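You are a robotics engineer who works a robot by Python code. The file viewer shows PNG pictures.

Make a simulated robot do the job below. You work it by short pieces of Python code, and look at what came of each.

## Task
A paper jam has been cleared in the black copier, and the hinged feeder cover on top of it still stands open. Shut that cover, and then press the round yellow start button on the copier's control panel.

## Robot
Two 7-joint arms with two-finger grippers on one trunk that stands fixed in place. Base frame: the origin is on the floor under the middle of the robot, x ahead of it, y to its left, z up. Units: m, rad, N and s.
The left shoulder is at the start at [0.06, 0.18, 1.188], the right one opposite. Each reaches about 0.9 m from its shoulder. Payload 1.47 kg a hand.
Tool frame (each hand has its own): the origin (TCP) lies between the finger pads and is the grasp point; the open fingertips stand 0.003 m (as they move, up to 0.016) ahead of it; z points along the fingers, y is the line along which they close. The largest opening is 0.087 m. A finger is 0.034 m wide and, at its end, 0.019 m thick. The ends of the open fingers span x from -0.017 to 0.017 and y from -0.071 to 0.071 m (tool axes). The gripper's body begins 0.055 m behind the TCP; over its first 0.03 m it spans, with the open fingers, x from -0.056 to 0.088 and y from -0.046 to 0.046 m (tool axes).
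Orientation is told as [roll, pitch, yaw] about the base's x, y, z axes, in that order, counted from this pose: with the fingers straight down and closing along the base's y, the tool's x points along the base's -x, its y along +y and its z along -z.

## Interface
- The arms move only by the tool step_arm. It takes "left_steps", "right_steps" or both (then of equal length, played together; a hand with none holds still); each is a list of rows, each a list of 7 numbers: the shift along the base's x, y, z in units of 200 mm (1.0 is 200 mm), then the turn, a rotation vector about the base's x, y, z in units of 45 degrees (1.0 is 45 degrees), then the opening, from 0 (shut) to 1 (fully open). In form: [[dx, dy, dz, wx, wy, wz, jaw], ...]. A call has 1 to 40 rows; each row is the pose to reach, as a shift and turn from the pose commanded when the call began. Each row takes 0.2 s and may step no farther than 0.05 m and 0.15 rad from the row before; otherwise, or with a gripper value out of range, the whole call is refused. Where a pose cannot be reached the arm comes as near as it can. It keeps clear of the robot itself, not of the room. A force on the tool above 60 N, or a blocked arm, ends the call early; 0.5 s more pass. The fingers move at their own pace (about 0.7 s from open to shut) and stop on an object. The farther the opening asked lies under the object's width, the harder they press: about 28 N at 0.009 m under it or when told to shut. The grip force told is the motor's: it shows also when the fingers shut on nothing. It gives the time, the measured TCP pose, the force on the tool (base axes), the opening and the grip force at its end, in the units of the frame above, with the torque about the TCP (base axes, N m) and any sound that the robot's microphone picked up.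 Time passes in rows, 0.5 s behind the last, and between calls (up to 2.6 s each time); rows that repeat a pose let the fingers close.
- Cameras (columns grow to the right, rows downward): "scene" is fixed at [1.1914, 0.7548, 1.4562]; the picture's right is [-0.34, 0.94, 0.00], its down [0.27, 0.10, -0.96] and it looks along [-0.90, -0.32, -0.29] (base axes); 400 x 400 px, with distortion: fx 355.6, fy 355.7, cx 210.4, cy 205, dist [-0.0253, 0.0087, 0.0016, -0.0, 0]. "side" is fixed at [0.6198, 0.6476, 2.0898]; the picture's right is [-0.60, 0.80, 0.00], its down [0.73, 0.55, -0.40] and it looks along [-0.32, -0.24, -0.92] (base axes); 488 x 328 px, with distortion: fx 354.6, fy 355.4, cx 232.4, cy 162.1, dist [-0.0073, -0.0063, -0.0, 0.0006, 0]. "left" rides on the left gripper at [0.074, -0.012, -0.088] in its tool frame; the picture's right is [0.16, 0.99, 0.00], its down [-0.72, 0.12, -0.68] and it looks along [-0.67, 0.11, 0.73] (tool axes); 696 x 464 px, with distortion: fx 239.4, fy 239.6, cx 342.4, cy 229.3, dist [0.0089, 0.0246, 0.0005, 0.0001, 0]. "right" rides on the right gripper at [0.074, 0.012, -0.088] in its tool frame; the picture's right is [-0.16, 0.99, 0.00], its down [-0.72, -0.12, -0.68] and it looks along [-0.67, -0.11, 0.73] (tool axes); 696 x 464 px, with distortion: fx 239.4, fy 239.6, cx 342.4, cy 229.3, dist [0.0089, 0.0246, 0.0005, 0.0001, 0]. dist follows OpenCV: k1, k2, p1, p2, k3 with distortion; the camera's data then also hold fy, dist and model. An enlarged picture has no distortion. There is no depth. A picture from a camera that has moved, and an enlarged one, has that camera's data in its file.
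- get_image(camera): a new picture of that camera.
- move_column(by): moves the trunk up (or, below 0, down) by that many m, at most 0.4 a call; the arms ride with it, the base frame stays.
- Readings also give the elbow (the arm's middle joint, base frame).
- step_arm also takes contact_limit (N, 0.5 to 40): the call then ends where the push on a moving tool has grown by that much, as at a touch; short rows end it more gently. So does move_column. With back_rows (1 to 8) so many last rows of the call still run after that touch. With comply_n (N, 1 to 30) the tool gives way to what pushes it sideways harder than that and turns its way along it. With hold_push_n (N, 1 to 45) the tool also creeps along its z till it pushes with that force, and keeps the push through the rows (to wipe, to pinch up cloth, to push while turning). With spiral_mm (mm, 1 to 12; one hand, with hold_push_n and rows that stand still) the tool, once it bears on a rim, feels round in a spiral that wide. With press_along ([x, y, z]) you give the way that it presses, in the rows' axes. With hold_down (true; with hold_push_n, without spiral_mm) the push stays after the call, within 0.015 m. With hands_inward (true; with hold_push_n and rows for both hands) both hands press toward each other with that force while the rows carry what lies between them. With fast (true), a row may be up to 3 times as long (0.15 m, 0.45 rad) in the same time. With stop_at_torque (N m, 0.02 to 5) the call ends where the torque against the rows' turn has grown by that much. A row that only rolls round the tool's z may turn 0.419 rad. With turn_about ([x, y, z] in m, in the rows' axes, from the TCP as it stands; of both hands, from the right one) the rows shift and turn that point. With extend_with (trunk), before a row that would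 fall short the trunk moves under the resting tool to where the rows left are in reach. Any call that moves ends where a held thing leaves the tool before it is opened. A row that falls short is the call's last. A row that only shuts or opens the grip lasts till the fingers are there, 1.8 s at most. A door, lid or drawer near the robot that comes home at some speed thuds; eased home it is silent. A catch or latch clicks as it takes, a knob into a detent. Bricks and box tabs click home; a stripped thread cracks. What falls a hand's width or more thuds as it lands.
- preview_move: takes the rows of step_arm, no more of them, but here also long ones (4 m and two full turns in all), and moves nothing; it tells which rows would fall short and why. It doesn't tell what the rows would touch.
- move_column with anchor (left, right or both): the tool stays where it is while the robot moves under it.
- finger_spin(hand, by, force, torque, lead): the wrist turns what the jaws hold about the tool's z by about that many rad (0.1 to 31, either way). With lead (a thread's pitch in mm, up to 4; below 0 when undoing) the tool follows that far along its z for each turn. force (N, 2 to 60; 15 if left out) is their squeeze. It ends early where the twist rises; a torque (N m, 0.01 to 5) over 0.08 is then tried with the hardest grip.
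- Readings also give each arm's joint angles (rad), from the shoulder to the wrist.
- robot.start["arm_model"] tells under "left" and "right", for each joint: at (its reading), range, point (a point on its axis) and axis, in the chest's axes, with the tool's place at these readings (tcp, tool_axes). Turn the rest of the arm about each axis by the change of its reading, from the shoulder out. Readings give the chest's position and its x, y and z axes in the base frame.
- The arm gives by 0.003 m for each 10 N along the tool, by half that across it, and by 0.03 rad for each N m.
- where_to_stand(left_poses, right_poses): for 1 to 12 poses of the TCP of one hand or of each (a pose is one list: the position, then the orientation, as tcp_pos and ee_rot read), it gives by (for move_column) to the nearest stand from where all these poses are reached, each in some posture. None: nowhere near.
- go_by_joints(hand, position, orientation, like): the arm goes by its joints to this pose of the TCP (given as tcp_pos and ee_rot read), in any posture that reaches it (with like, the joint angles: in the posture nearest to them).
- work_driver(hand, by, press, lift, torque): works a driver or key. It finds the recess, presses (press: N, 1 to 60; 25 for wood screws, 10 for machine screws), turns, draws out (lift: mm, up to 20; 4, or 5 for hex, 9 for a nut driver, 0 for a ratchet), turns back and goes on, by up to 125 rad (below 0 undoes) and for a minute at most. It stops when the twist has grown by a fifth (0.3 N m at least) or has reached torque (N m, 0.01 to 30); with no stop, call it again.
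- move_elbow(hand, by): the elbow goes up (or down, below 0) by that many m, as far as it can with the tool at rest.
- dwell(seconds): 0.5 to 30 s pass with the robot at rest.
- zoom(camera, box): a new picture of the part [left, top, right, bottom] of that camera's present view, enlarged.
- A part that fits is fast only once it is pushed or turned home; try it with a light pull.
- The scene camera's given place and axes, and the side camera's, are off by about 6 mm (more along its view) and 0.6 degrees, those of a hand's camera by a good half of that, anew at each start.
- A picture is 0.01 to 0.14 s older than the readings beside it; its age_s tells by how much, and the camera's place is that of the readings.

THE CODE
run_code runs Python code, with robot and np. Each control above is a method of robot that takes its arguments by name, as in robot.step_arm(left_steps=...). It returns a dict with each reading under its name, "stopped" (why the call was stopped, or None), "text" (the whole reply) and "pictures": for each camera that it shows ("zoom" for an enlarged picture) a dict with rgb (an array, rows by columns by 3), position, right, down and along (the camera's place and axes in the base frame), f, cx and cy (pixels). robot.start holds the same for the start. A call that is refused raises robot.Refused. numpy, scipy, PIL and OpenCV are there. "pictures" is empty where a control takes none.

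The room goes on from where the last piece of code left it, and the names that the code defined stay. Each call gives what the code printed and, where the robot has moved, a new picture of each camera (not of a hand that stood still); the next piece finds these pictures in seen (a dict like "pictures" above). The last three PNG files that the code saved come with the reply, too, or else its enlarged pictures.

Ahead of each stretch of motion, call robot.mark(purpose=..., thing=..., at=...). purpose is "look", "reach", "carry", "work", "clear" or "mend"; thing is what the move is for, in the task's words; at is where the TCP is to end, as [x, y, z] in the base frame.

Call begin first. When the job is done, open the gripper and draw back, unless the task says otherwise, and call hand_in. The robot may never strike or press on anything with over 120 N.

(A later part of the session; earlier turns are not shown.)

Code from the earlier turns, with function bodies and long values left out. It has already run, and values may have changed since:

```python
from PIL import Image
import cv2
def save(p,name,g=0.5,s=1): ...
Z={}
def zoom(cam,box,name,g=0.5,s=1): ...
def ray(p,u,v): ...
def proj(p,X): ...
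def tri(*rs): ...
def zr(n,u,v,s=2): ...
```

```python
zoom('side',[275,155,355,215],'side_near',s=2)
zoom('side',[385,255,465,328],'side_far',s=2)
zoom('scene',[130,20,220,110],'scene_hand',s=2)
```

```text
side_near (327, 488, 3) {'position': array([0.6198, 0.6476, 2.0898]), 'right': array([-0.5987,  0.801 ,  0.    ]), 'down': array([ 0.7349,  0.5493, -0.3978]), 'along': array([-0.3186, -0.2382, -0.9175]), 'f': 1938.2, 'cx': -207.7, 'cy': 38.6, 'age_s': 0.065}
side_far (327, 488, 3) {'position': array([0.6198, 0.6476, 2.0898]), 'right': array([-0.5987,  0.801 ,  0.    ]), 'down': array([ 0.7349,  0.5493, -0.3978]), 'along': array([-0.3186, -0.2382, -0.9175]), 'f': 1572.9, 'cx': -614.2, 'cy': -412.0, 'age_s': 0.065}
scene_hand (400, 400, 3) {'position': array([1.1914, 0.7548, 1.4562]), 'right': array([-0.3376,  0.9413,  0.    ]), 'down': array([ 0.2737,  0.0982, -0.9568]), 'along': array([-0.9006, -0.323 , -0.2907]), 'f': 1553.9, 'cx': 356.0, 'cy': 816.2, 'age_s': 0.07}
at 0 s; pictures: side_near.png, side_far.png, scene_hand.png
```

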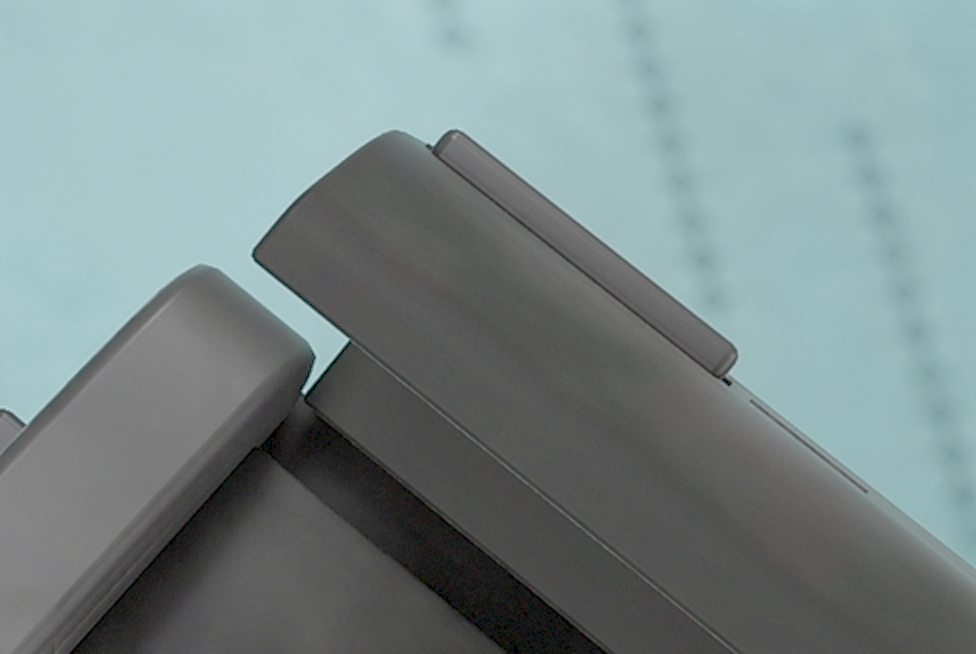

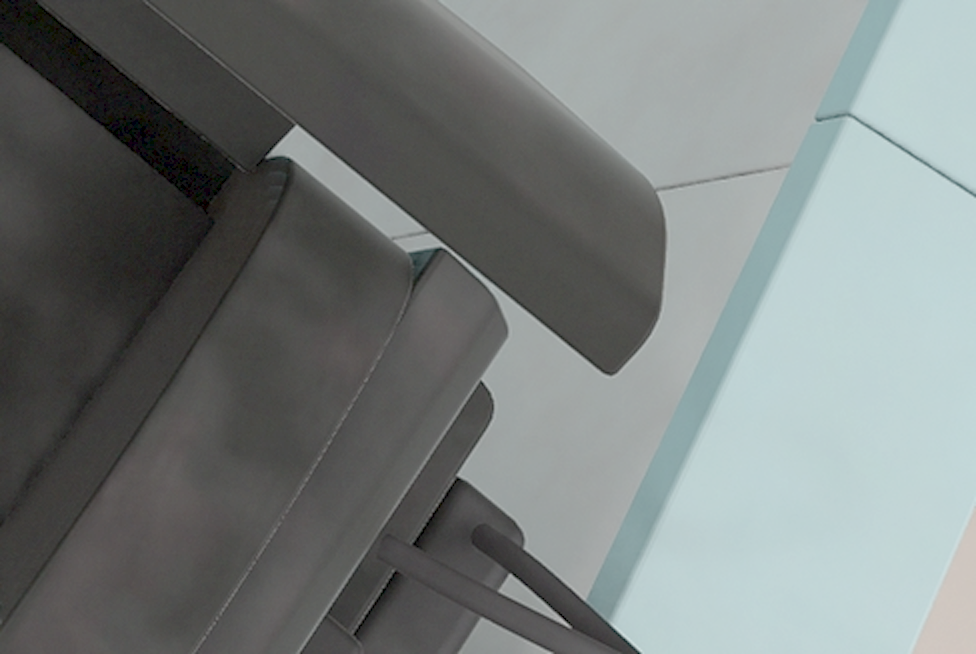

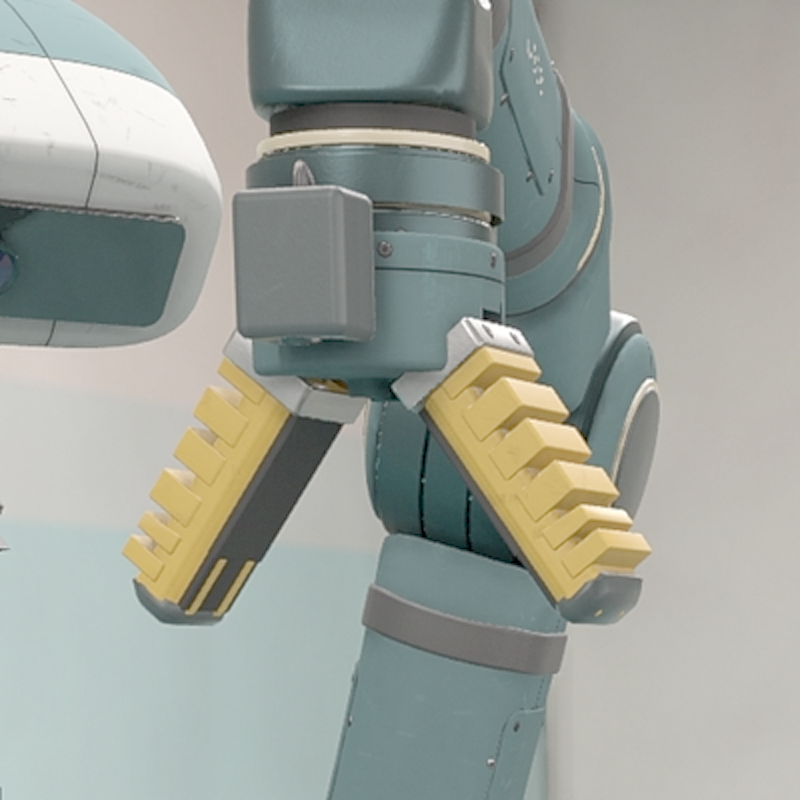

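```python
from scipy.optimize import least_squares
from scipy.spatial.transform import Rotation as Rot
obs={
'corner':[('scene_cover',201,106),('side_near',252,256),('left_cover',957,598)],
'r1':[('scene_cover',335,645),('side_cover',316,346),('left_cover',530,363)],
'r2':[('scene_cover',481,673),('side_cover',394,413),('left_cover',672,413)],
'r3':[('scene_cover',638,702),('side_cover',476,484),('left_cover',805,458)],
'yellow':[('side_panel',335,504),('scene_panel',292,535),('left_panel',591,758)],
'blue':[('side_panel',295,455),('scene_panel',189,551),('left_panel',511,716)],
'd1':[('side_panel',640,180),('scene_panel',692,121),('left_panel',754,270),('right_panel',737,365)],
'd2':[('side_panel',613,157),('scene_panel',637,131),('left_panel',691,241),('right_panel',647,357)],
'd3':[('side_panel',526,300),('scene_panel',562,259),('left_panel',682,483),('right_panel',630,616)],
'd4':[('side_panel',499,275),('scene_panel',502,269),('left_panel',623,454),('right_panel',549,605)],
'l1':[('side_panel',592,80),('scene_panel',570,122),('left_panel',593,118),('right_panel',512,264)],
'l2':[('side_panel',732,197),('left_panel',911,263),('right_panel',971,295)],
'bedcorner':[('side_panel',767,366),('scene_cover',37,795)],
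'lip':[('side_near',305,400),('scene_hinge',403,357)],
'bedback':[('side_near',260,448),('scene_hinge',377,396)],
'handle':[('side_near',455,136),('left_cover',1186,203)],
'traycorner':[('side_panel',893,548),('left_cover',247,764),('right_cov',1073,506)],
}
cams=['scene','side','left','right']
def corr(p,c):
    q=dict(p); R=Rot.from_rotvec(c[3:]).as_matrix()
    q['position']=p['position']+c[:3]
    for k in ['right','down','along']: q[k]=R@p[k]
    return q
names=list(obs)
X0=np.array([tri(*[zr(*o) for o in obs[n]])[0] for n in names])
def res(v):
    C=v[:24].reshape(4,6);X=v[24:].reshape(-1,3);r=[]
    for i,n in enumerate(names):
        for z,u,w in obs[n]:
            p=corr(Z[z],C[cams.index(z.split('_')[0])])
            r+=list((proj(p,X[i])-np.array([(u+.5)/2-.5,(w+.5)/2-.5]))/(2.0 if n in('r1','r2','r3','handle','bedback','bedcorner') else 0.7))
    for i in range(4):
        s=1 if i<2 else .55
        r+=list(C[i,:3]/(0.004*s))+list(C[i,3:]/(0.006*s))
    return np.array(r)
sol=least_squares(res,np.r_[np.zeros(24),X0.ravel()])
C=sol.x[:24].reshape(4,6);P=dict(zip(names,sol.x[24:].reshape(-1,3)))
print(C,sol.cost)
for n,x0 in zip(names,X0): print(n,P[n],x0)
def cr(n,u,v,s=2): return ray(corr(Z[n],C[cams.index(n.split('_')[0])]),(u+.5)/s-.5,(v+.5)/s-.5)
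def onplane(r,p0,n):
    o,d=r; return o+d*((p0-o)@n)/(d@n)
far=onplane(cr('side_far',611,376),P['corner'],np.array([0,0,1.]))
print('far',far,(far-P['corner'])/np.linalg.norm(far-P['corner']),np.linalg.norm(far-P['corner']))
print((P['r3']-P['r1'])/np.linalg.norm(P['r3']-P['r1']))
print((P['l2']-P['l1'])/np.linalg.norm(P['l2']-P['l1']),(P['d3']-P['d1'])/np.linalg.norm(P['d3']-P['d1']))
```

```text
[[-0.0053  0.0025 -0.0012  0.0062  0.0017 -0.0058]
 [-0.0022  0.0042  0.005   0.0002  0.002   0.0022]
 [-0.0006 -0.0012 -0.0007  0.0002  0.0025 -0.0002]
 [ 0.0029 -0.0008 -0.0004 -0.0017 -0.0027 -0.005 ]] 12.716729509068411
corner [0.3166 0.5932 1.3724] [0.3202 0.5886 1.3738]
r1 [0.3337 0.69   1.071 ] [0.3385 0.6851 1.0729]
r2 [0.3423 0.7702 1.0707] [0.3466 0.7649 1.0724]
r3 [0.3505 0.8502 1.0703] [0.3545 0.8447 1.0718]
yellow [0.7096 0.4301 0.9679] [0.7143 0.4266 0.9691]
blue [0.7061 0.3943 0.9493] [0.7109 0.3907 0.9505]
d1 [0.4911 0.4511 0.965 ] [0.4924 0.4486 0.966 ]
d2 [0.4885 0.4288 0.9541] [0.4901 0.4265 0.9549]
d3 [0.5754 0.443  0.9655] [0.5768 0.4408 0.9663]
d4 [0.5729 0.4203 0.9542] [0.5746 0.4182 0.9548]
l1 [0.46   0.389  0.9319] [0.4617 0.3865 0.9327]
l2 [0.4714 0.499  0.9879] [0.4714 0.4992 0.9894]
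bedcorner [0.5337 0.5708 1.0599] [0.5389 0.5643 1.0604]
lip [0.2167 0.6039 1.0671] [0.2242 0.5971 1.0683]
bedback [0.2345 0.601  1.0628] [0.2419 0.5942 1.064 ]
handle [0.2521 0.6098 1.335 ] [0.2561 0.6075 1.3366]
traycorner [0.5629 0.6652 1.069 ] [0.562  0.6643 1.0713]
far [0.3529 0.9485 1.3724] [0.1015 0.9948 0.    ] 0.35713872928240653
[ 0.1043  0.9945 -0.0048]
[0.0924 0.8872 0.4521] [ 0.9954 -0.0953  0.0054]
at 0 s; pictures: none, as the robot has not moved
```

```python
yaw=-0.100
U=np.array([np.cos(yaw),np.sin(yaw),0]);V=np.array([-np.sin(yaw),np.cos(yaw),0]);W=np.array([0,0,1.])
B=np.array([U,V,W])
for n in names: print(n,B@P[n])
print('profile near end')
for px in [(957,598),(1000,585),(1050,555),(1080,500),(1105,400),(1122,300),(1112,240),(1050,120),(980,0),(697,0),(830,300)]:
    print(px,B@onplane(cr('left_cover',*px),P['corner'],V))
print('scene')
for px in [(440,243),(403,357),(405,398),(419,0)]:
    print(px,B@onplane(cr('scene_hinge',*px),P['corner'],V))
print('cheek inner face')
for px in [(392,396),(396,300),(380,232),(350,222),(290,255),(200,335),(0,570)]:
    print(px,B@onplane(cr('scene_hinge',*px),P['corner']-0.003*V,V))
print('side')
for px in [(252,256),(290,205),(380,133),(400,131)]:
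    print(px,B@onplane(cr('side_near',*px),P['corner'],V))
for px in [(455,130),(738,352),(724,378),(433,152)]:
    print('handle',B@onplane(cr('side_near',*px),P['handle'],W))
print('cheek top')
for px in [(545,5),(400,290),(163,708)]:
    print(px,B@onplane(cr('left_cover',*px),P['corner']-0.003*V,V))
zoom('left',[600,0,696,64],'left_top',s=2)
zoom('side',[140,0,280,140],'side_hand',s=2)
zoom('scene',[30,0,130,100],'scene_rhand',s=2)
```

```text
corner [0.2558 0.6219 1.3724]
r1 [0.2631 0.7199 1.071 ]
r2 [0.2637 0.8005 1.0707]
r3 [0.2638 0.881  1.0703]
yellow [0.6631 0.4988 0.9679]
blue [0.6632 0.4628 0.9493]
d1 [0.4436 0.4979 0.965 ]
d2 [0.4433 0.4754 0.9541]
d3 [0.5283 0.4983 0.9655]
d4 [0.528  0.4754 0.9542]
l1 [0.4189 0.433  0.9319]
l2 [0.4193 0.5436 0.9879]
bedcorner [0.474  0.6212 1.0599]
lip [0.1553 0.6225 1.0671]
bedback [0.1733 0.6214 1.0628]
handle [0.1899 0.632  1.335 ]
traycorner [0.4937 0.718  1.069 ]
profile near end
(957, 598) [0.2559 0.6219 1.3724]
(1000, 585) [0.251  0.6219 1.3764]
(1050, 555) [0.2438 0.6219 1.3785]
(1080, 500) [0.2348 0.6219 1.3741]
(1105, 400) [0.2203 0.6219 1.3621]
(1122, 300) [0.2062 0.6219 1.3491]
(1112, 240) [0.1982 0.6219 1.338 ]
(1050, 120) [0.182  0.6219 1.3065]
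(980, 0) [0.1635 0.6219 1.2685]
(697, 0) [0.1634 0.6219 1.1756]
(830, 300) [0.2178 0.6219 1.2923]
scene
(440, 243) [0.1221 0.6219 1.087 ]
(403, 357) [0.1527 0.6219 1.0661]
(405, 398) [0.1482 0.6219 1.0531]
(419, 0) [0.1578 0.6219 1.1632]
cheek inner face
(392, 396) [0.1499 0.6189 1.0537]
(396, 300) [0.1516 0.6189 1.0808]
(380, 232) [0.1708 0.6189 1.1057]
(350, 222) [0.1988 0.6189 1.1175]
(290, 255) [0.2483 0.6189 1.1256]
(200, 335) [0.3137 0.6189 1.129 ]
(0, 570) [0.4328 0.6189 1.1228]
side
(252, 256) [0.256  0.6219 1.3728]
(290, 205) [0.2466 0.6219 1.3828]
(380, 133) [0.2086 0.6219 1.3529]
(400, 131) [0.1942 0.6219 1.3288]
handle [0.189  0.6311 1.335 ]
handle [0.189  0.7048 1.335 ]
handle [0.1956 0.706  1.335 ]
handle [0.1962 0.6307 1.335 ]
cheek top
(545, 5) [0.1655 0.6189 1.1034]
(400, 290) [0.2511 0.6189 1.1161]
(163, 708) [0.4444 0.6189 1.1221]
left_top (460, 696, 3) {'position': array([0.266 , 0.3514, 1.5581]), 'right': array([-0.1589,  0.9873, -0.0004]), 'down': array([0.7238, 0.1168, 0.68  ]), 'along': array([ 0.6714,  0.1078, -0.7331]), 'f': 1733.3, 'cx': -1644.0, 'cy': 1523.3, 'age_s': 0.085}
side_hand (327, 488, 3) {'position': array([0.6198, 0.6476, 2.0898]), 'right': array([-0.5987,  0.801 ,  0.    ]), 'down': array([ 0.7349,  0.5493, -0.3978]), 'along': array([-0.3186, -0.2382, -0.9175]), 'f': 828.6, 'cx': 296.6, 'cy': 378.8, 'age_s': 0.065}
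scene_rhand (400, 400, 3) {'position': array([1.1914, 0.7548, 1.4562]), 'right': array([-0.3376,  0.9413,  0.    ]), 'down': array([ 0.2737,  0.0982, -0.9568]), 'along': array([-0.9006, -0.323 , -0.2907]), 'f': 1384.9, 'cx': 713.4, 'cy': 810.7, 'age_s': 0.07}
at 0 s; pictures: left_top.png, side_hand.png, scene_rhand.png
```

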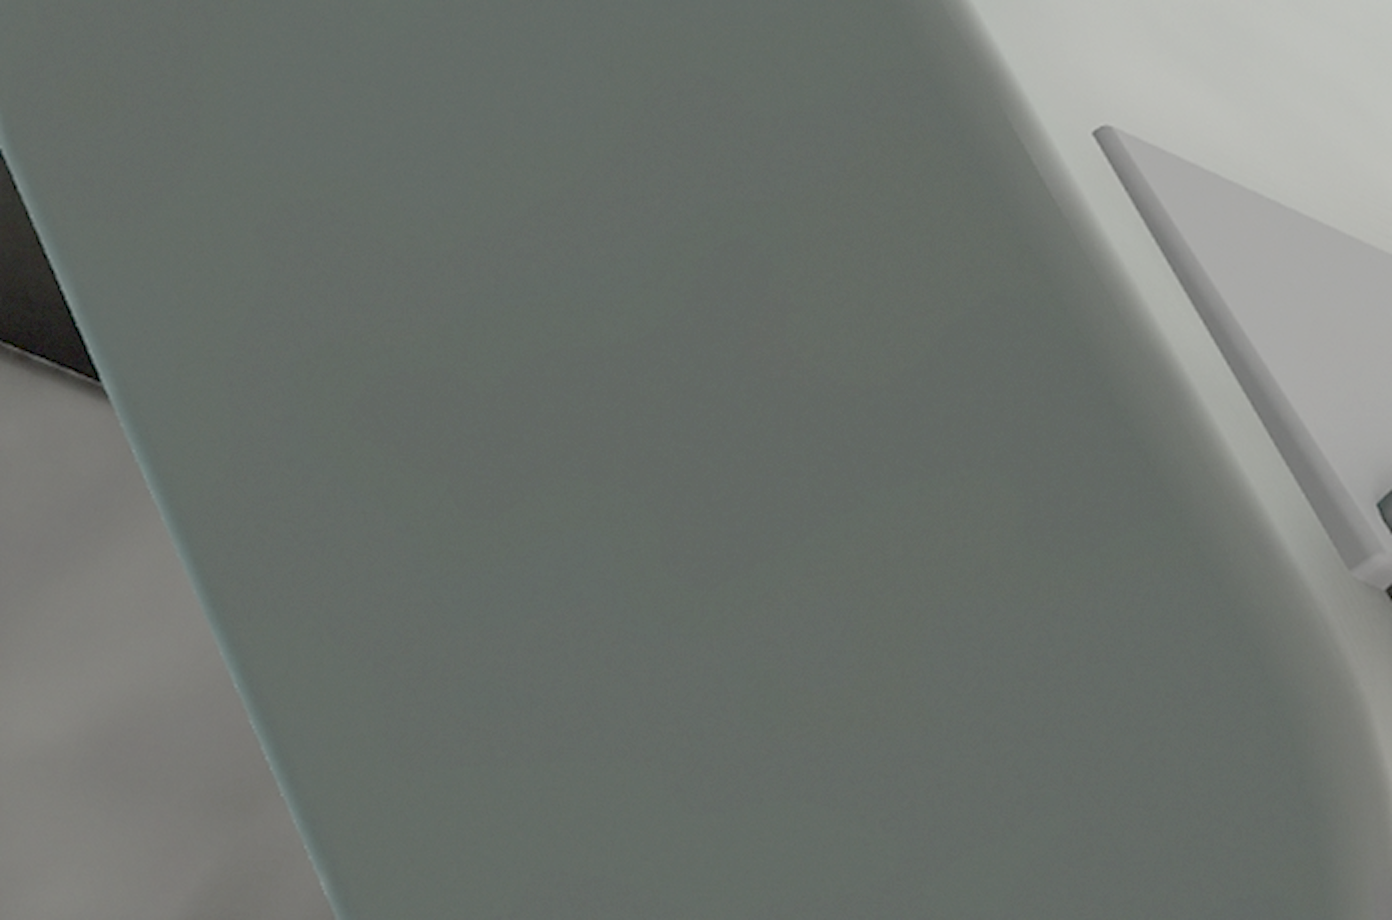

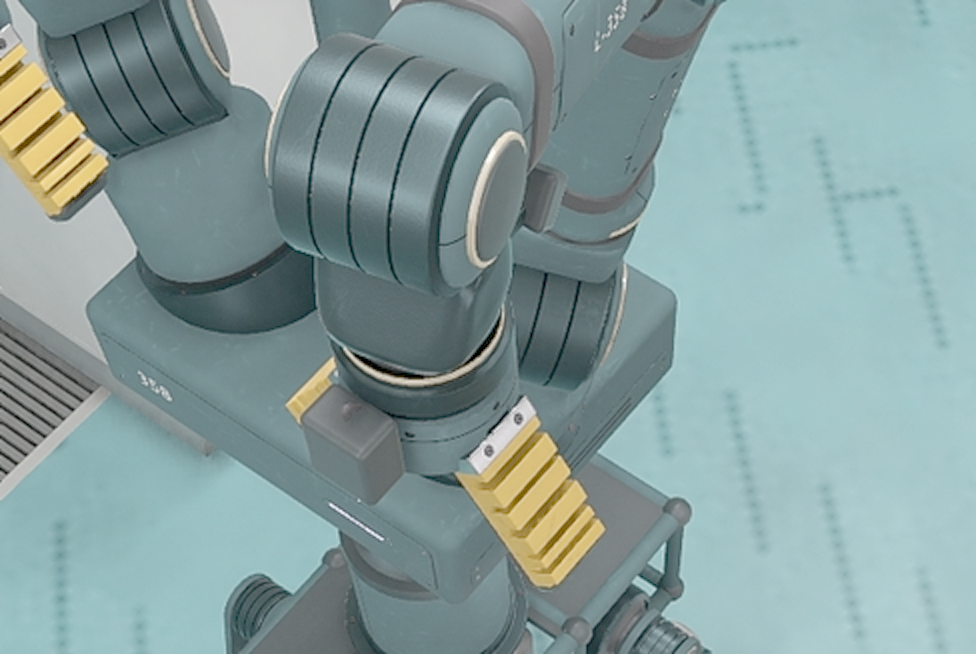

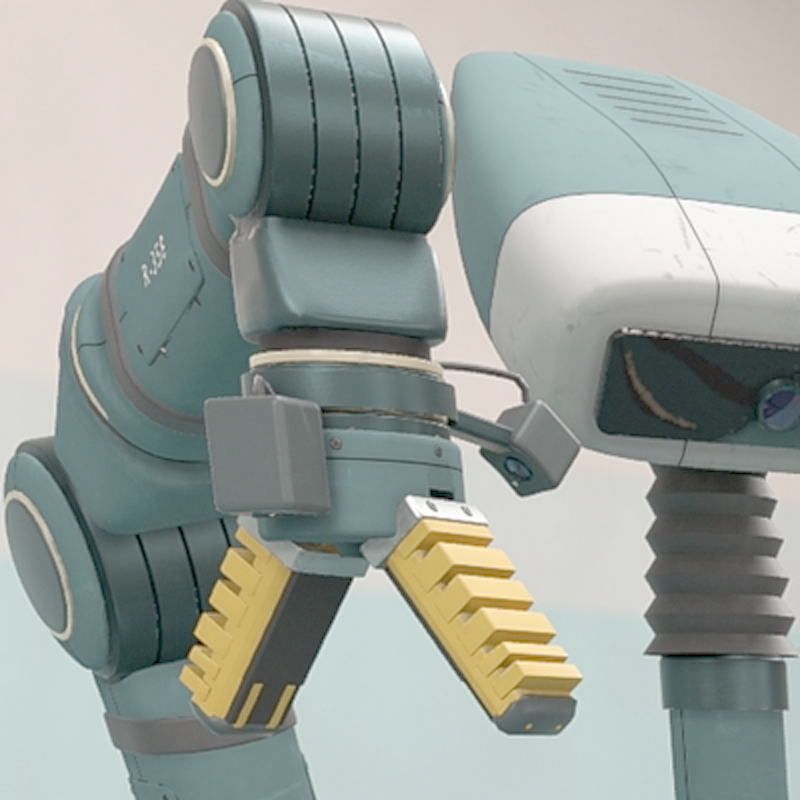

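```python
from scipy.spatial.transform import Slerp
R0=np.diag([-1.,1,-1])
def Rof(rpy): return Rot.from_euler('xyz',rpy).as_matrix()@R0
def rpy(R): return Rot.from_matrix(R@R0.T).as_euler('xyz')
H=np.array([0.150,1.055]); S=0.245; VV=0.745; HT=0.077; lean=np.radians(27)
def Rtool(phi): return Rot.from_rotvec(-phi*V).as_matrix()@Rot.from_rotvec(lean*U).as_matrix()@Rot.from_euler('z',yaw).as_matrix()@R0
def arc(deg,off=0.):
    t=np.radians(deg); es=np.array([np.cos(t),np.sin(t)]); eh=np.array([-np.sin(t),np.cos(t)])
    q=H+S*es+(HT+0.018+off)*eh
    return B.T@np.array([q[0],VV,q[1]]),Rtool(0.55*max(t,0))
def rows(p0,Rs,poses,jaw):
    j=np.broadcast_to(jaw,len(poses))
    return [[float(a) for a in np.r_[(p-p0)/0.2,Rot.from_matrix(R@Rs.T).as_rotvec()/(np.pi/4),jj]] for (p,R),jj in zip(poses,j)]
def bez(pts,Ra,Rb,n):
    sl=Slerp([0,1],Rot.from_matrix([Ra,Rb])); out=[]
    for i in range(1,n+1):
        t=i/n; t=0.5-0.5*np.cos(np.pi*t); q=[np.array(a) for a in pts]
        while len(q)>1: q=[(1-t)*a+t*b for a,b in zip(q,q[1:])]
        out.append((q[0],sl(t).as_matrix()))
    return out
def steps(rw):
    a=np.array([[0]*7]+rw); d=np.diff(a,axis=0); return (np.linalg.norm(d[:,:3],axis=1)*.2).max(),(np.linalg.norm(d[:,3:6],axis=1)*np.pi/4).max()
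def box(x,y,z): return np.array([[a,b,c] for a in np.linspace(*x,5) for b in np.linspace(*y,5) for c in np.linspace(*z,5)])
def hand(j): return np.r_[box((-.017,.017),(-.02-.051*j,.02+.051*j),(-.055,.016)),box((-.056,.088),(-.046,.046),(-.085,-.055)),box((-.056,.12),(-.05,.05),(-.13,-.085)),box((-.05,.05),(-.05,.05),(-.24,-.13))]
poly=np.array([(.256,1.372),(.244,1.381),(.206,1.352),(.186,1.338),(.1635,1.2685),(.085,1.10),(.148,1.053),(.153,1.066),(.122,1.087)],np.float32)
def clear(p,R,j):
    q=(B@(p+hand(j)@R.T).T).T
    d=np.array([max(0,-cv2.pointPolygonTest(poly*1000,(float(a[0]*1000),float(a[2]*1000)),True))/1000 for a in q])
    return np.hypot(d,np.maximum(0,0.62-q[:,1])).min()
p0=np.array(robot.start['left_tcp_pos']);Rs=Rof(robot.start['left_ee_rot'])
pre,Rpre=arc(65,0.035)
path=bez([p0,B.T@np.array([0.17,0.50,1.46]),B.T@np.array([0.09,0.68,1.39]),pre],Rs,Rpre,16)
jw=np.clip(1-np.arange(1,17)/7,0,1)
rw=rows(p0,Rs,path,jw);print(steps(rw),pre,rpy(Rpre))
print(np.array([clear(p,R,min(1,j+.4)) for (p,R),j in zip(path,jw)]))
n=B.T@np.array([0,-np.sin(lean),np.cos(lean)])
allp=path+[arc(d) for d in np.linspace(65,-2,12)]+[arc(0,0.06),(P['yellow']+0.2*n,Rtool(0)),(P['yellow']+0.06*n,Rtool(0)),(P['yellow']+0.008*n,Rtool(0))]
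print(robot.preview_move(left_steps=rows(p0,Rs,allp,0))['text'])
```

```text
(np.float64(0.046564709343579244), np.float64(0.07466653142156486)) [0.2094 0.7277 1.332 ] [ 0.4712 -0.624  -0.1   ]
[0.1727 0.1624 0.1474 0.1314 0.1107 0.0911 0.0787 0.0716 0.0579 0.0432
 0.0365 0.0307 0.0235 0.0165 0.0115 0.0096]
every row is in reach
at 0 s; pictures: scene, side
```

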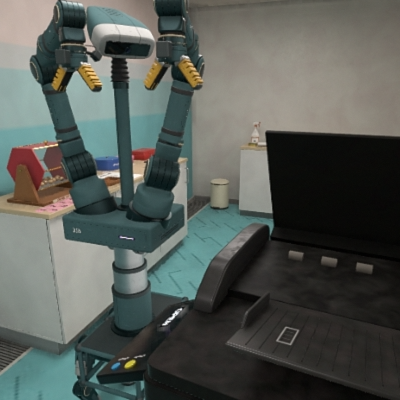

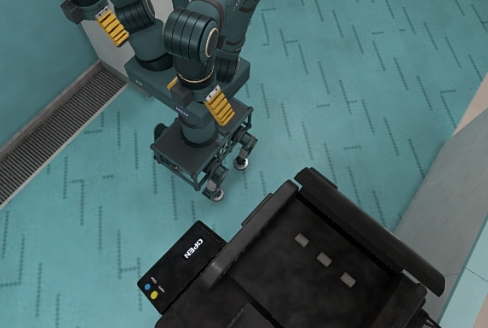

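```python
def arc(deg,off=0.):
    t=np.radians(deg); es=np.array([np.cos(t),np.sin(t)]); eh=np.array([-np.sin(t),np.cos(t)])
    q=H+S*es+(HT+0.020+off)*eh
    return B.T@np.array([q[0],VV,q[1]]),Rtool(0.7*max(t,0))
pre,Rpre=arc(65,0.028)
path=bez([p0,B.T@np.array([0.17,0.50,1.46]),B.T@np.array([0.09,0.68,1.38]),pre],Rs,Rpre,16)
rw=rows(p0,Rs,path,jw);print(steps(rw))
cl=np.array([clear(p,R,j) for (p,R),j in zip(path,np.r_[1,1,1,1,jw])]);print(cl)
pv=robot.preview_move(left_steps=rows(p0,Rs,path+[arc(d) for d in np.linspace(65,-2,12)],0))['text'];print(pv)
if 'every row is in reach' in pv and cl.min()>0.01:
    robot.mark(purpose='reach',thing='feeder cover',at=[float(a) for a in pre])
    r=robot.step_arm(left_steps=rw);print(r['text'])
```

```text
(np.float64(0.04675739263396215), np.float64(0.08802897436128185))
[0.1727 0.1624 0.146  0.1241 0.1039 0.0858 0.076  0.0693 0.0551 0.044
 0.0395 0.0331 0.0261 0.0192 0.0143 0.0125]
every row is in reach
time: 3.5
left_tcp_pos: [0.2135, 0.7274, 1.3301]
left_ee_rot: [0.469, -0.793, -0.1]
left_force: [-1.0, 0.2, 0.7]
left_wrist_torque: [-0.05, 0.01, -0.03]
left_width: 0.0002
left_finger_force: 18.0
left_joint angles: [-0.052, -0.279, -1.253, 1.599, 0.438, 0.716, -1.573]
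left_elbow: [-0.0279, 0.3405, 1.5092]
right_tcp_pos: [0.3169, 0.055, 1.4658]
right_ee_rot: [0.0, 0.001, -0.002]
right_force: [0.1, 0.2, 0.5]
right_wrist_torque: [0.01, 0.02, -0.01]
right_width: 0.0868
right_finger_force: 0.1
right_joint angles: [-0.841, 0.241, 0.175, 1.391, -0.229, 1.808, 0.997]
right_elbow: [0.1355, -0.2042, 1.5467]
left joints allow a turn about the tool's z of: [2.443, -4.712]
trunk travel left (down, up): [-0.187, 0.043]
chest position: [0.029, -0.0, 1.1873]
chest axes: [[1.0, 0.0, -0.0001], [0.0, 1.0, -0.0001], [0.0001, 0.0001, 1.0]]
at 4 s; pictures: scene, left, side
```

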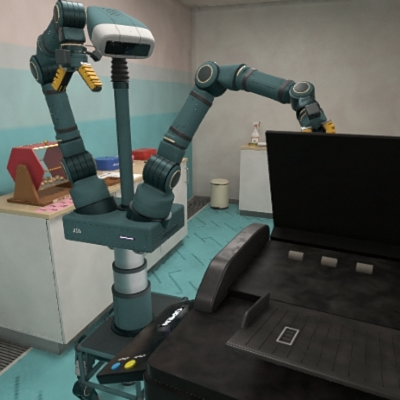

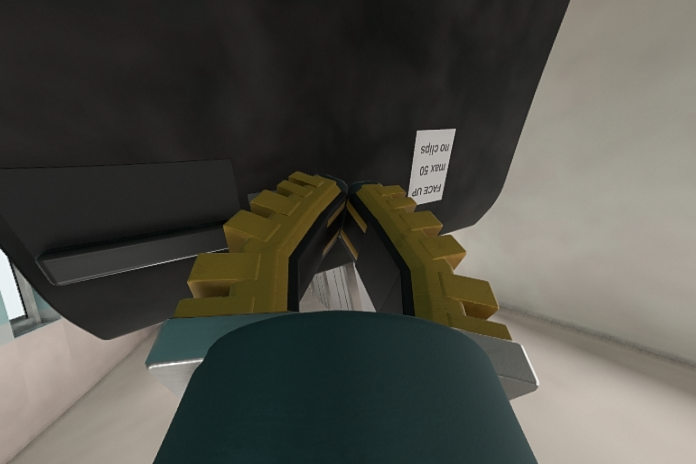

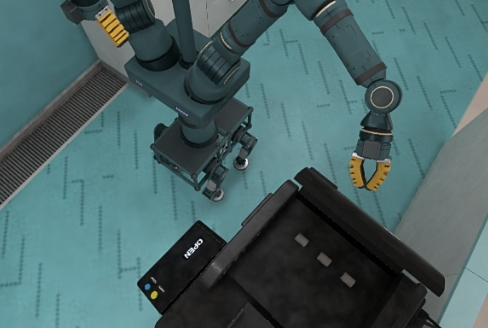

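```python
cp,cR=pre,Rpre
path=[arc(65,o) for o in (0.021,0.014,0.007,0)]+[arc(d) for d in np.linspace(63,51,7)]
robot.mark(purpose='work',thing='feeder cover',at=[float(a) for a in arc(0)[0]])
r=robot.step_arm(left_steps=rows(cp,cR,path,0),contact_limit=20);print(r['text'],r['stopped'])
cp,cR=path[-1];print(cp)
```

```text
time: 7.8
left_tcp_pos: [0.3, 0.7187, 1.3077]
left_ee_rot: [0.474, -0.618, -0.104]
left_force: [1.0, -0.7, -0.5]
left_wrist_torque: [-0.01, -0.01, -0.01]
left_width: 0.0002
left_finger_force: 18.6
left_joint angles: [-0.098, -0.035, -1.267, 1.581, 0.433, 0.651, -1.471]
left_elbow: [0.0604, 0.3375, 1.521]
right_tcp_pos: [0.3168, 0.0547, 1.4658]
right_ee_rot: [0.0, 0.001, -0.002]
right_force: [-0.2, -1.3, 1.3]
right_wrist_torque: [0.0, -0.02, -0.02]
right_width: 0.0868
right_finger_force: 0.0
right_joint angles: [-0.841, 0.241, 0.175, 1.391, -0.229, 1.808, 0.997]
right_elbow: [0.1355, -0.2042, 1.5467]
left joints allow a turn about the tool's z of: [2.618, -4.363]
trunk travel left (down, up): [-0.187, 0.043]
chest position: [0.0289, -0.0001, 1.1873]
chest axes: [[1.0, 0.0, 0.0], [0.0, 1.0, 0.0], [0.0, 0.0, 1.0]] None
[0.302  0.7184 1.3064]
at 8 s; pictures: scene, left, side
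```

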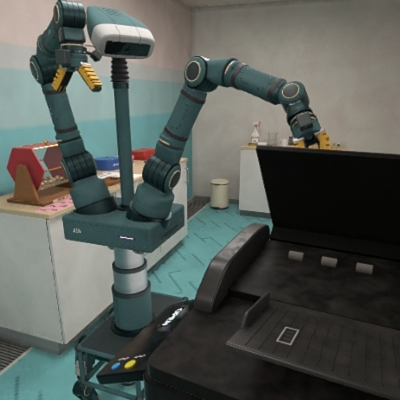

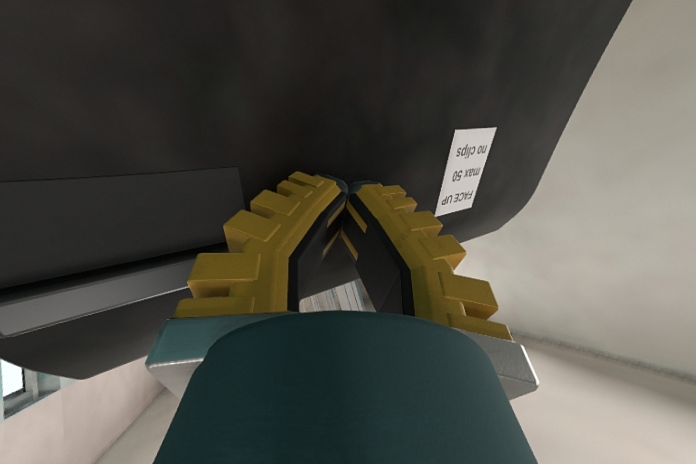

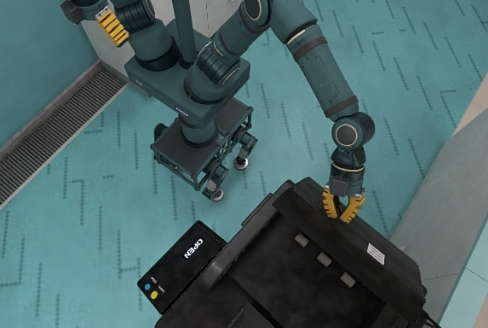

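```python
zoom('scene',[220,110,400,290],'scene_c2',s=2)
zoom('side',[255,160,375,240],'side_c2',s=2)
```

```text
scene_c2 (400, 400, 3) {'position': array([1.1914, 0.7548, 1.4562]), 'right': array([-0.3376,  0.9413,  0.    ]), 'down': array([ 0.2737,  0.0982, -0.9568]), 'along': array([-0.9006, -0.323 , -0.2907]), 'f': 782.9, 'cx': -21.2, 'cy': 211.6, 'age_s': 0.071}
side_c2 (327, 488, 3) {'position': array([0.6198, 0.6476, 2.0898]), 'right': array([-0.5987,  0.801 ,  0.    ]), 'down': array([ 0.7349,  0.5493, -0.3978]), 'along': array([-0.3186, -0.2382, -0.9175]), 'f': 1440.0, 'cx': -91.9, 'cy': 9.9, 'age_s': 0.065}
at 8 s; pictures: scene_c2.png, side_c2.png
```

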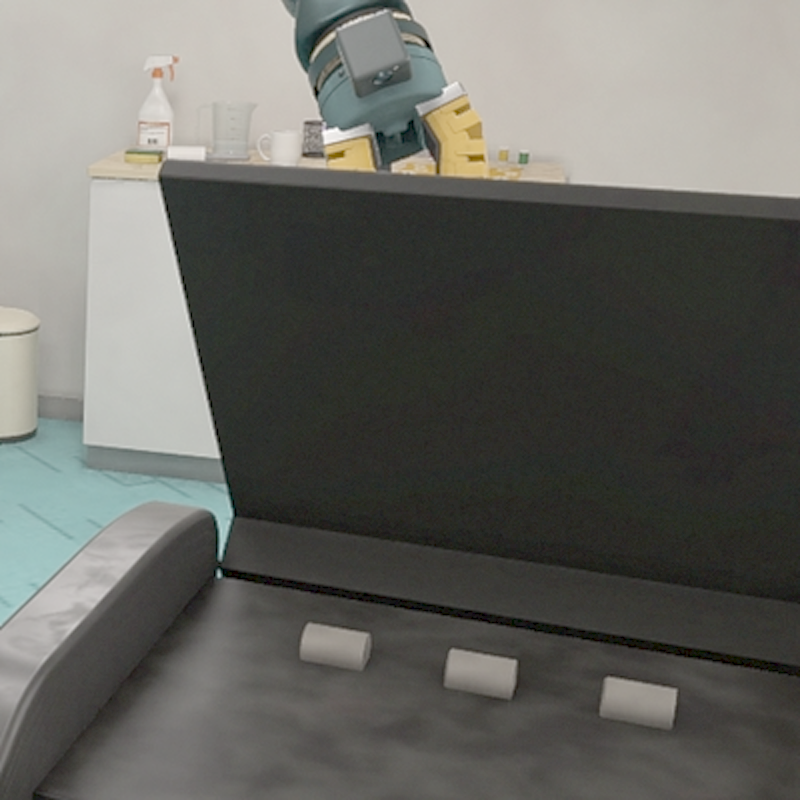

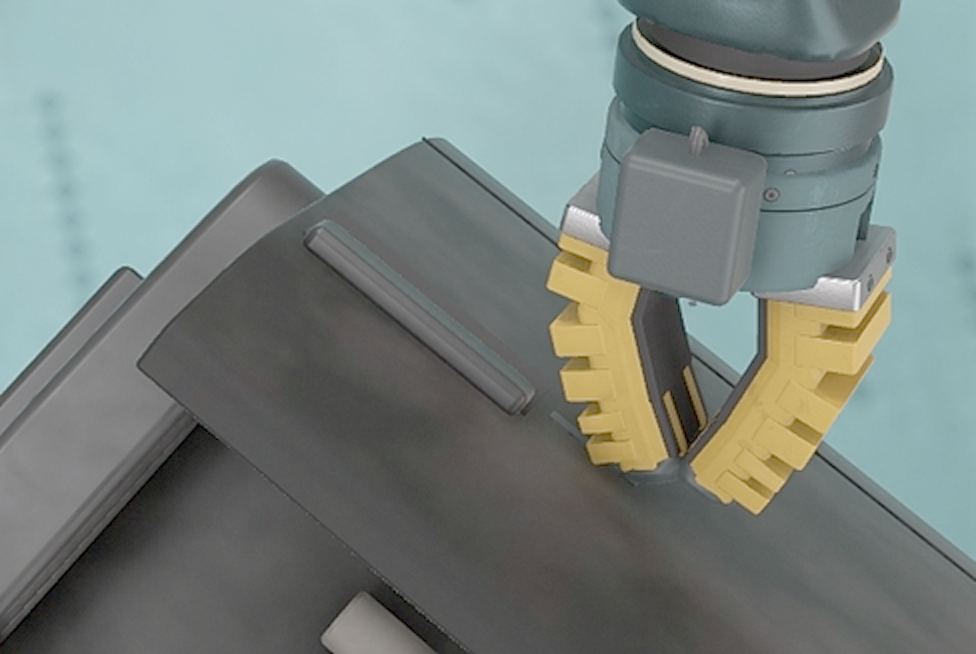

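```python
c2,e=tri(cr('scene_c2',159,177),cr('side_c2',137,367));print(B@c2,e)
k2=B@onplane(cr('scene_c2',233,515),P['corner'],V);k1=B@onplane(cr('scene_cover',238,517),P['corner'],V);print(k1,k2)
c1=B@P['corner'];c2=B@c2
a1=np.arctan2(*(c1-k1)[[2,0]]);a2=np.arctan2(*(c2-k2)[[2,0]]);print(np.degrees([a1,a2]),np.linalg.norm(c1-k1),np.linalg.norm(c2-k2))
for c in (c1,c2): print(np.linalg.norm(c[[0,2]]-H),np.degrees(np.arctan2(c[2]-H[1],c[0]-H[0])))
d=a2-a1;M=np.array([[np.cos(d),-np.sin(d)],[np.sin(d),np.cos(d)]])
print('hinge',np.linalg.solve(np.eye(2)-M,c2[[0,2]]-M@c1[[0,2]]))
print([ (d,B@arc(d)[0]) for d in (10,8,5,0)])
```

```text
[0.3242 0.6219 1.3418] [0.0002 0.0002]
[0.1178 0.6219 1.0857] [0.1315 0.6219 1.0917]
[64.2796 52.3826] 0.31818521718090653 0.3157682565457462
0.3345388468041633 71.55567780504971
0.3355974282491557 58.721545824534005
hinge [0.1435 1.0289]
[(10, array([0.3744, 0.745 , 1.1931])), (8, array([0.3791, 0.745 , 1.1852])), (5, array([0.3856, 0.745 , 1.173 ])), (0, array([0.395, 0.745, 1.152]))]
at 8 s; pictures: none, as the robot has not moved
```

```python
tt=np.arange(1,17)/16;tt=0.5*tt+0.5*(0.5-0.5*np.cos(np.pi*tt))
path=[arc(51+(8-51)*t) for t in tt]
r=robot.step_arm(left_steps=rows(cp,cR,path,0));print(r['text'],r['stopped'])
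cp,cR=path[-1];print(cp)
if r['stopped'] is None and np.linalg.norm(r['left_force'])<12:
    path=[arc(d) for d in np.arange(7,-4.1,-0.75)]
    r=robot.step_arm(left_steps=rows(cp,cR,path,0),contact_limit=20);print(r['text'],r['stopped'])
    zoom('side',[125,160,400,328],'side_c3',s=2)
    zoom('scene',[150,150,400,400],'scene_c3',s=2)
    zoom('side',[125,210,235,320],'side_p3',s=2)
```

```text
time: 11.5
left_tcp_pos: [0.4506, 0.7034, 1.1872]
left_ee_rot: [0.474, -0.101, -0.102]
left_force: [0.7, 0.2, -0.2]
left_wrist_torque: [0.02, 0.05, -0.01]
left_width: 0.0002
left_finger_force: 18.8
left_joint angles: [0.045, 0.651, -1.241, 1.344, 0.431, 0.747, -1.241]
left_elbow: [0.2903, 0.3205, 1.4367]
right_tcp_pos: [0.3166, 0.0548, 1.4659]
right_ee_rot: [0.0, 0.001, -0.002]
right_force: [-0.9, -0.7, 0.0]
right_wrist_torque: [-0.01, 0.02, 0.02]
right_width: 0.0868
right_finger_force: 0.1
right_joint angles: [-0.841, 0.241, 0.175, 1.391, -0.229, 1.808, 0.997]
right_elbow: [0.137, -0.2089, 1.5474]
left joints allow a turn about the tool's z of: [2.269, -4.538]
trunk travel left (down, up): [-0.187, 0.043]
chest position: [0.0287, -0.0001, 1.1874]
chest axes: [[1.0, 0.0, 0.0001], [0.0, 1.0, 0.0], [-0.0001, 0.0, 1.0]]
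heard: thud None
[0.4516 0.7034 1.1852]
time: 14.8
left_tcp_pos: [0.4722, 0.7025, 1.1398]
left_ee_rot: [0.479, -0.001, -0.101]
left_force: [-2.1, 1.5, 6.9]
left_wrist_torque: [-0.08, 0.06, -0.04]
left_width: 0.0002
left_finger_force: 18.3
left_joint angles: [0.093, 0.784, -1.216, 1.285, 0.407, 0.756, -1.182]
left_elbow: [0.3228, 0.322, 1.4022]
right_tcp_pos: [0.3161, 0.0547, 1.4673]
right_ee_rot: [0.0, 0.001, -0.002]
right_force: [0.2, 0.7, 0.2]
right_wrist_torque: [-0.06, 0.06, -0.01]
right_width: 0.0868
right_finger_force: 0.2
right_joint angles: [-0.841, 0.241, 0.175, 1.391, -0.229, 1.808, 0.997]
right_elbow: [0.137, -0.2089, 1.5474]
left joints allow a turn about the tool's z of: [2.443, -4.538]
trunk travel left (down, up): [-0.187, 0.043]
chest position: [0.0284, -0.0005, 1.1875]
chest axes: [[1.0, 0.0, 0.0005], [0.0, 1.0, 0.0004], [-0.0005, -0.0004, 1.0]] None
side_c3 (327, 488, 3) {'position': array([0.6198, 0.6476, 2.0898]), 'right': array([-0.5987,  0.801 ,  0.    ]), 'down': array([ 0.7349,  0.5493, -0.3978]), 'along': array([-0.3186, -0.2382, -0.9175]), 'f': 627.2, 'cx': 190.5, 'cy': 19.5, 'age_s': 0.089}
scene_c3 (400, 400, 3) {'position': array([1.1914, 0.7548, 1.4562]), 'right': array([-0.3376,  0.9413,  0.    ]), 'down': array([ 0.2737,  0.0982, -0.9568]), 'along': array([-0.9006, -0.323 , -0.2907]), 'f': 563.9, 'cx': 96.2, 'cy': 88.1, 'age_s': 0.061}
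side_p3 (327, 488, 3) {'position': array([0.6198, 0.6476, 2.0898]), 'right': array([-0.5987,  0.801 ,  0.    ]), 'down': array([ 0.7349,  0.5493, -0.3978]), 'along': array([-0.3186, -0.2382, -0.9175]), 'f': 1053.1, 'cx': 400.2, 'cy': -142.0, 'age_s': 0.089}
at 15 s; pictures: scene, left, side, side_c3.png, scene_c3.png, side_p3.png
```

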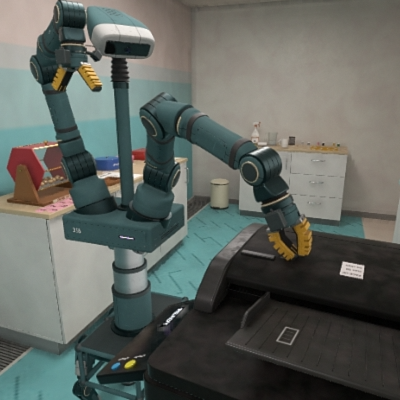

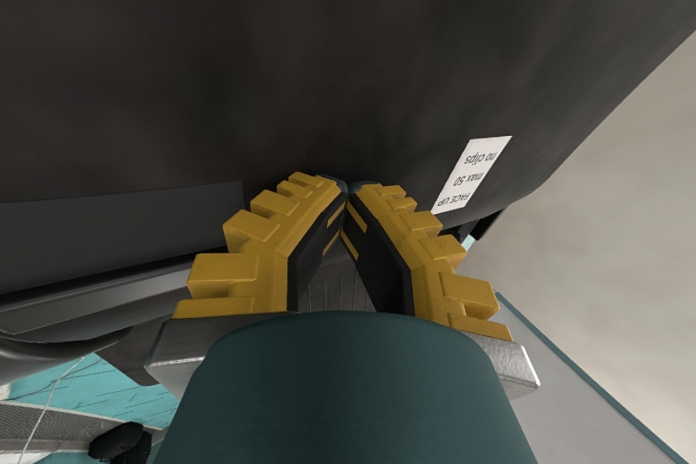

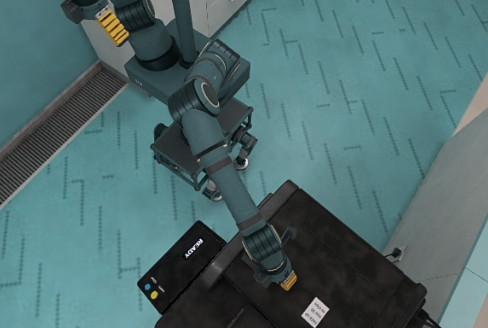

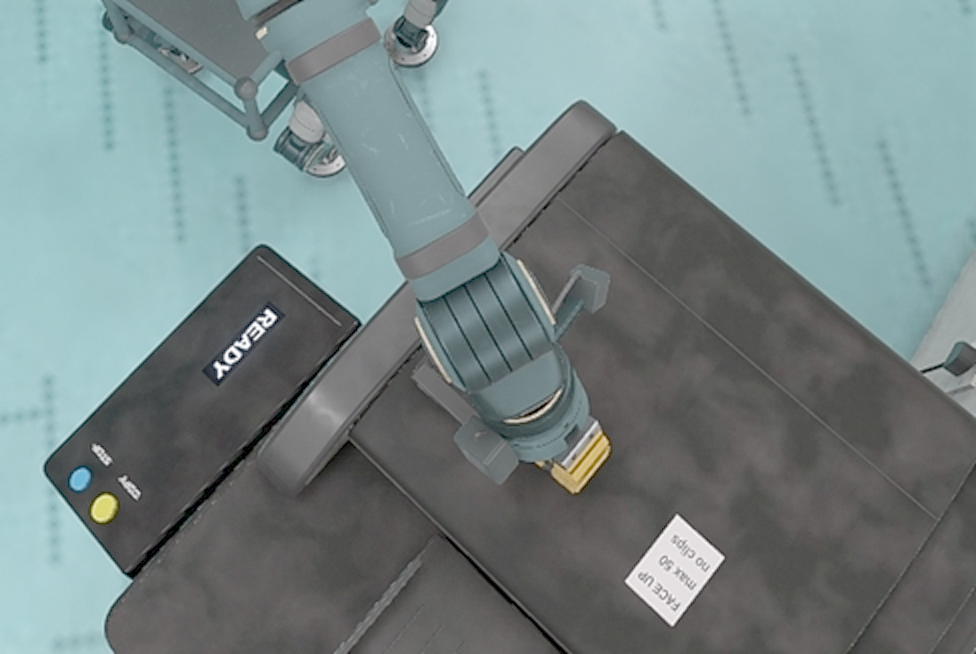

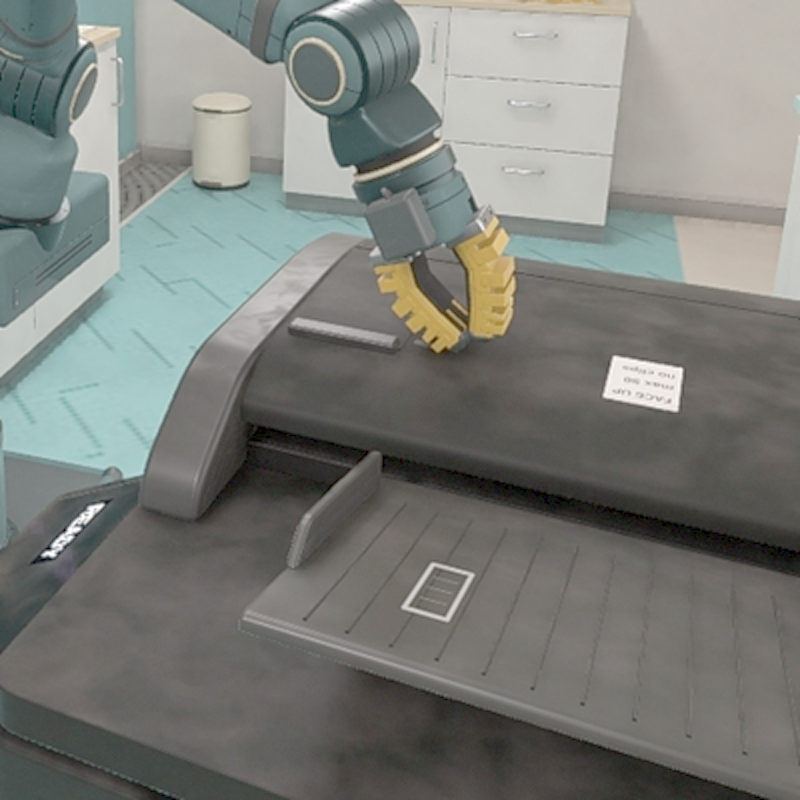

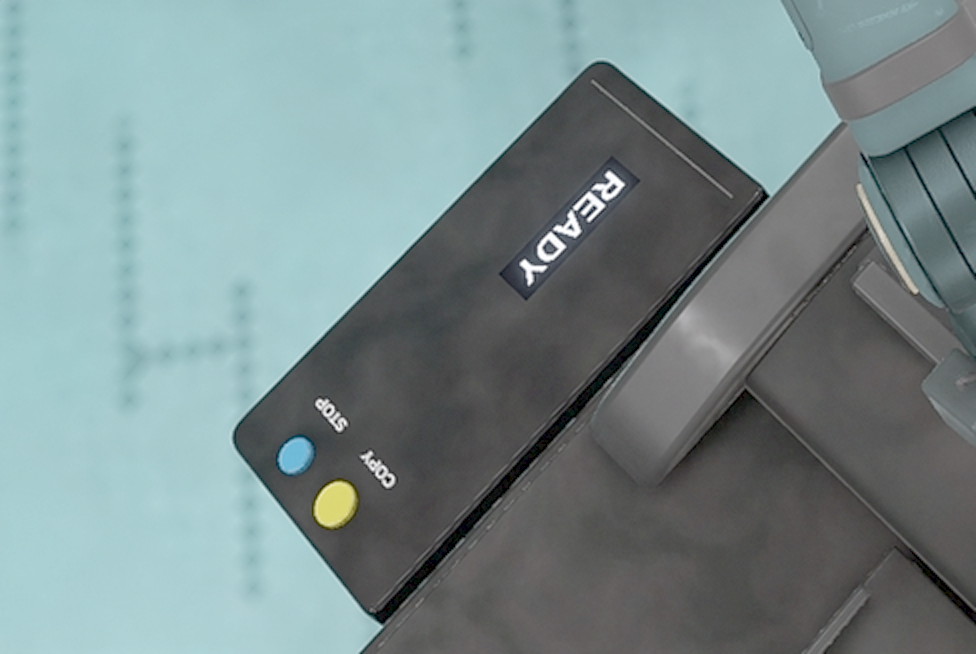

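```python
cp,cR=path[-1]
Y=P['yellow'].copy();goal=Y+0.058*n
path=bez([cp,B.T@np.array([0.43,0.70,1.27]),Y+0.24*n,goal],cR,Rtool(0),17)
rw=rows(cp,cR,path,0);print(steps(rw))
boxes=[((0.14,0.57,0),(0.55,1.1,1.13)),((0.14,0.555,0),(0.76,1.1,1.05)),((0.49,0.71,0),(0.75,1.0,1.14))]
def clr(p,R):
    q=(B@(p+hand(0)@R.T).T).T
    return min(np.linalg.norm(np.maximum(0,np.maximum(np.array(a)-q,q-np.array(b))),axis=1).min() for a,b in boxes)
cl=np.array([clr(*a) for a in path]);print(cl)
pv=robot.preview_move(left_steps=rw)['text'];print(pv)
if 'every row is in reach' in pv and cl[3:].min()>0.02 and steps(rw)[0]<0.05:
    robot.mark(purpose='reach',thing='yellow start button',at=[float(a) for a in goal])
    r=robot.step_arm(left_steps=rw);print(r['text'],r['stopped']);cp,cR=path[-1];print(cp)
    zoom('left',[250,50,450,220],'left_b',s=2)
    zoom('scene',[90,290,200,400],'scene_b',s=2)
    zoom('side',[125,210,235,320],'side_b',s=2)
```

```text
(np.float64(0.05466688425763011), np.float64(2.835830477711955e-17))
[0.     0.     0.0098 0.0247 0.0378 0.0463 0.048  0.0418 0.0425 0.0521
 0.0828 0.083  0.0751 0.0697 0.0645 0.0595 0.0575]
every row is in reach
at 15 s; pictures: scene, side
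```

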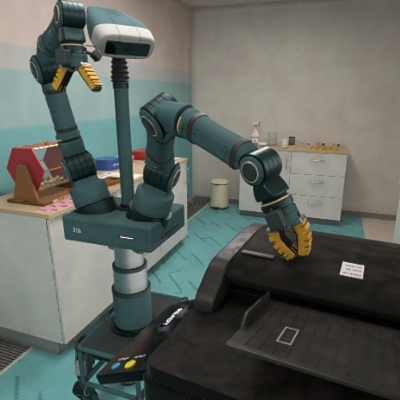

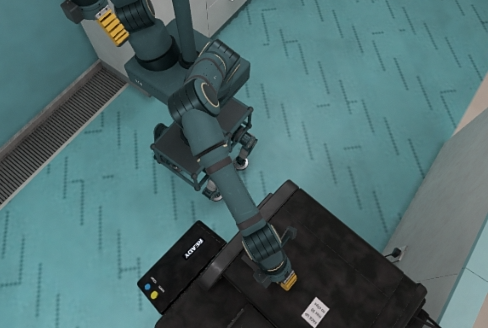

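```python
path=bez([cp,B.T@np.array([0.43,0.70,1.27]),Y+0.24*n,goal],cR,Rtool(0),20)
rw=rows(cp,cR,path,0);print(steps(rw))
robot.mark(purpose='reach',thing='yellow start button',at=[float(a) for a in goal])
r=robot.step_arm(left_steps=rw);print(r['text'],r['stopped']);cp,cR=path[-1];print(cp)
zoom('left',[250,50,450,220],'left_b',s=2)
zoom('scene',[90,290,200,400],'scene_b',s=2)
zoom('side',[125,210,235,320],'side_b',s=2)
```

```text
(np.float64(0.04651281940959247), np.float64(2.835830477711955e-17))
time: 19.3
left_tcp_pos: [0.7074, 0.4057, 1.0192]
left_ee_rot: [0.475, 0.0, -0.1]
left_force: [-0.1, 0.3, -0.7]
left_wrist_torque: [0.03, -0.02, -0.02]
left_width: 0.0002
left_finger_force: 19.0
left_joint angles: [-0.248, 1.326, -1.251, 0.979, 0.464, 0.967, -0.504]
left_elbow: [0.4131, 0.156, 1.2781]
right_tcp_pos: [0.3166, 0.0552, 1.4673]
right_ee_rot: [0.0, 0.001, -0.002]
right_force: [0.3, 0.0, 0.8]
right_wrist_torque: [0.0, -0.01, -0.01]
right_width: 0.0868
right_finger_force: 0.1
right_joint angles: [-0.841, 0.243, 0.175, 1.388, -0.229, 1.812, 0.997]
right_elbow: [0.1381, -0.2079, 1.5442]
left joints allow a turn about the tool's z of: [2.967, -3.665]
trunk travel left (down, up): [-0.187, 0.043]
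chest position: [0.0305, -0.0001, 1.1868]
chest axes: [[1.0, 0.0, -0.0001], [0.0, 1.0, 0.0], [0.0001, 0.0, 1.0]] None
[0.707  0.4039 1.0196]
left_b (460, 696, 3) {'position': array([0.6295, 0.3611, 1.0907]), 'right': array([-0.0678,  0.89  ,  0.4509]), 'down': array([ 0.6983, -0.2804,  0.6585]), 'along': array([ 0.7125,  0.3596, -0.6025]), 'f': 655.6, 'cx': 327.3, 'cy': 485.0, 'age_s': 0.064}
scene_b (400, 400, 3) {'position': array([1.1914, 0.7548, 1.4562]), 'right': array([-0.3376,  0.9413,  0.    ]), 'down': array([ 0.2737,  0.0982, -0.9568]), 'along': array([-0.9006, -0.323 , -0.2907]), 'f': 1279.2, 'cx': 436.7, 'cy': -305.7, 'age_s': 0.082}
side_b (327, 488, 3) {'position': array([0.6198, 0.6476, 2.0898]), 'right': array([-0.5987,  0.801 ,  0.    ]), 'down': array([ 0.7349,  0.5493, -0.3978]), 'along': array([-0.3186, -0.2382, -0.9175]), 'f': 1053.1, 'cx': 400.2, 'cy': -142.0, 'age_s': 0.076}
at 19 s; pictures: scene, left, side, left_b.png, scene_b.png, side_b.png
```

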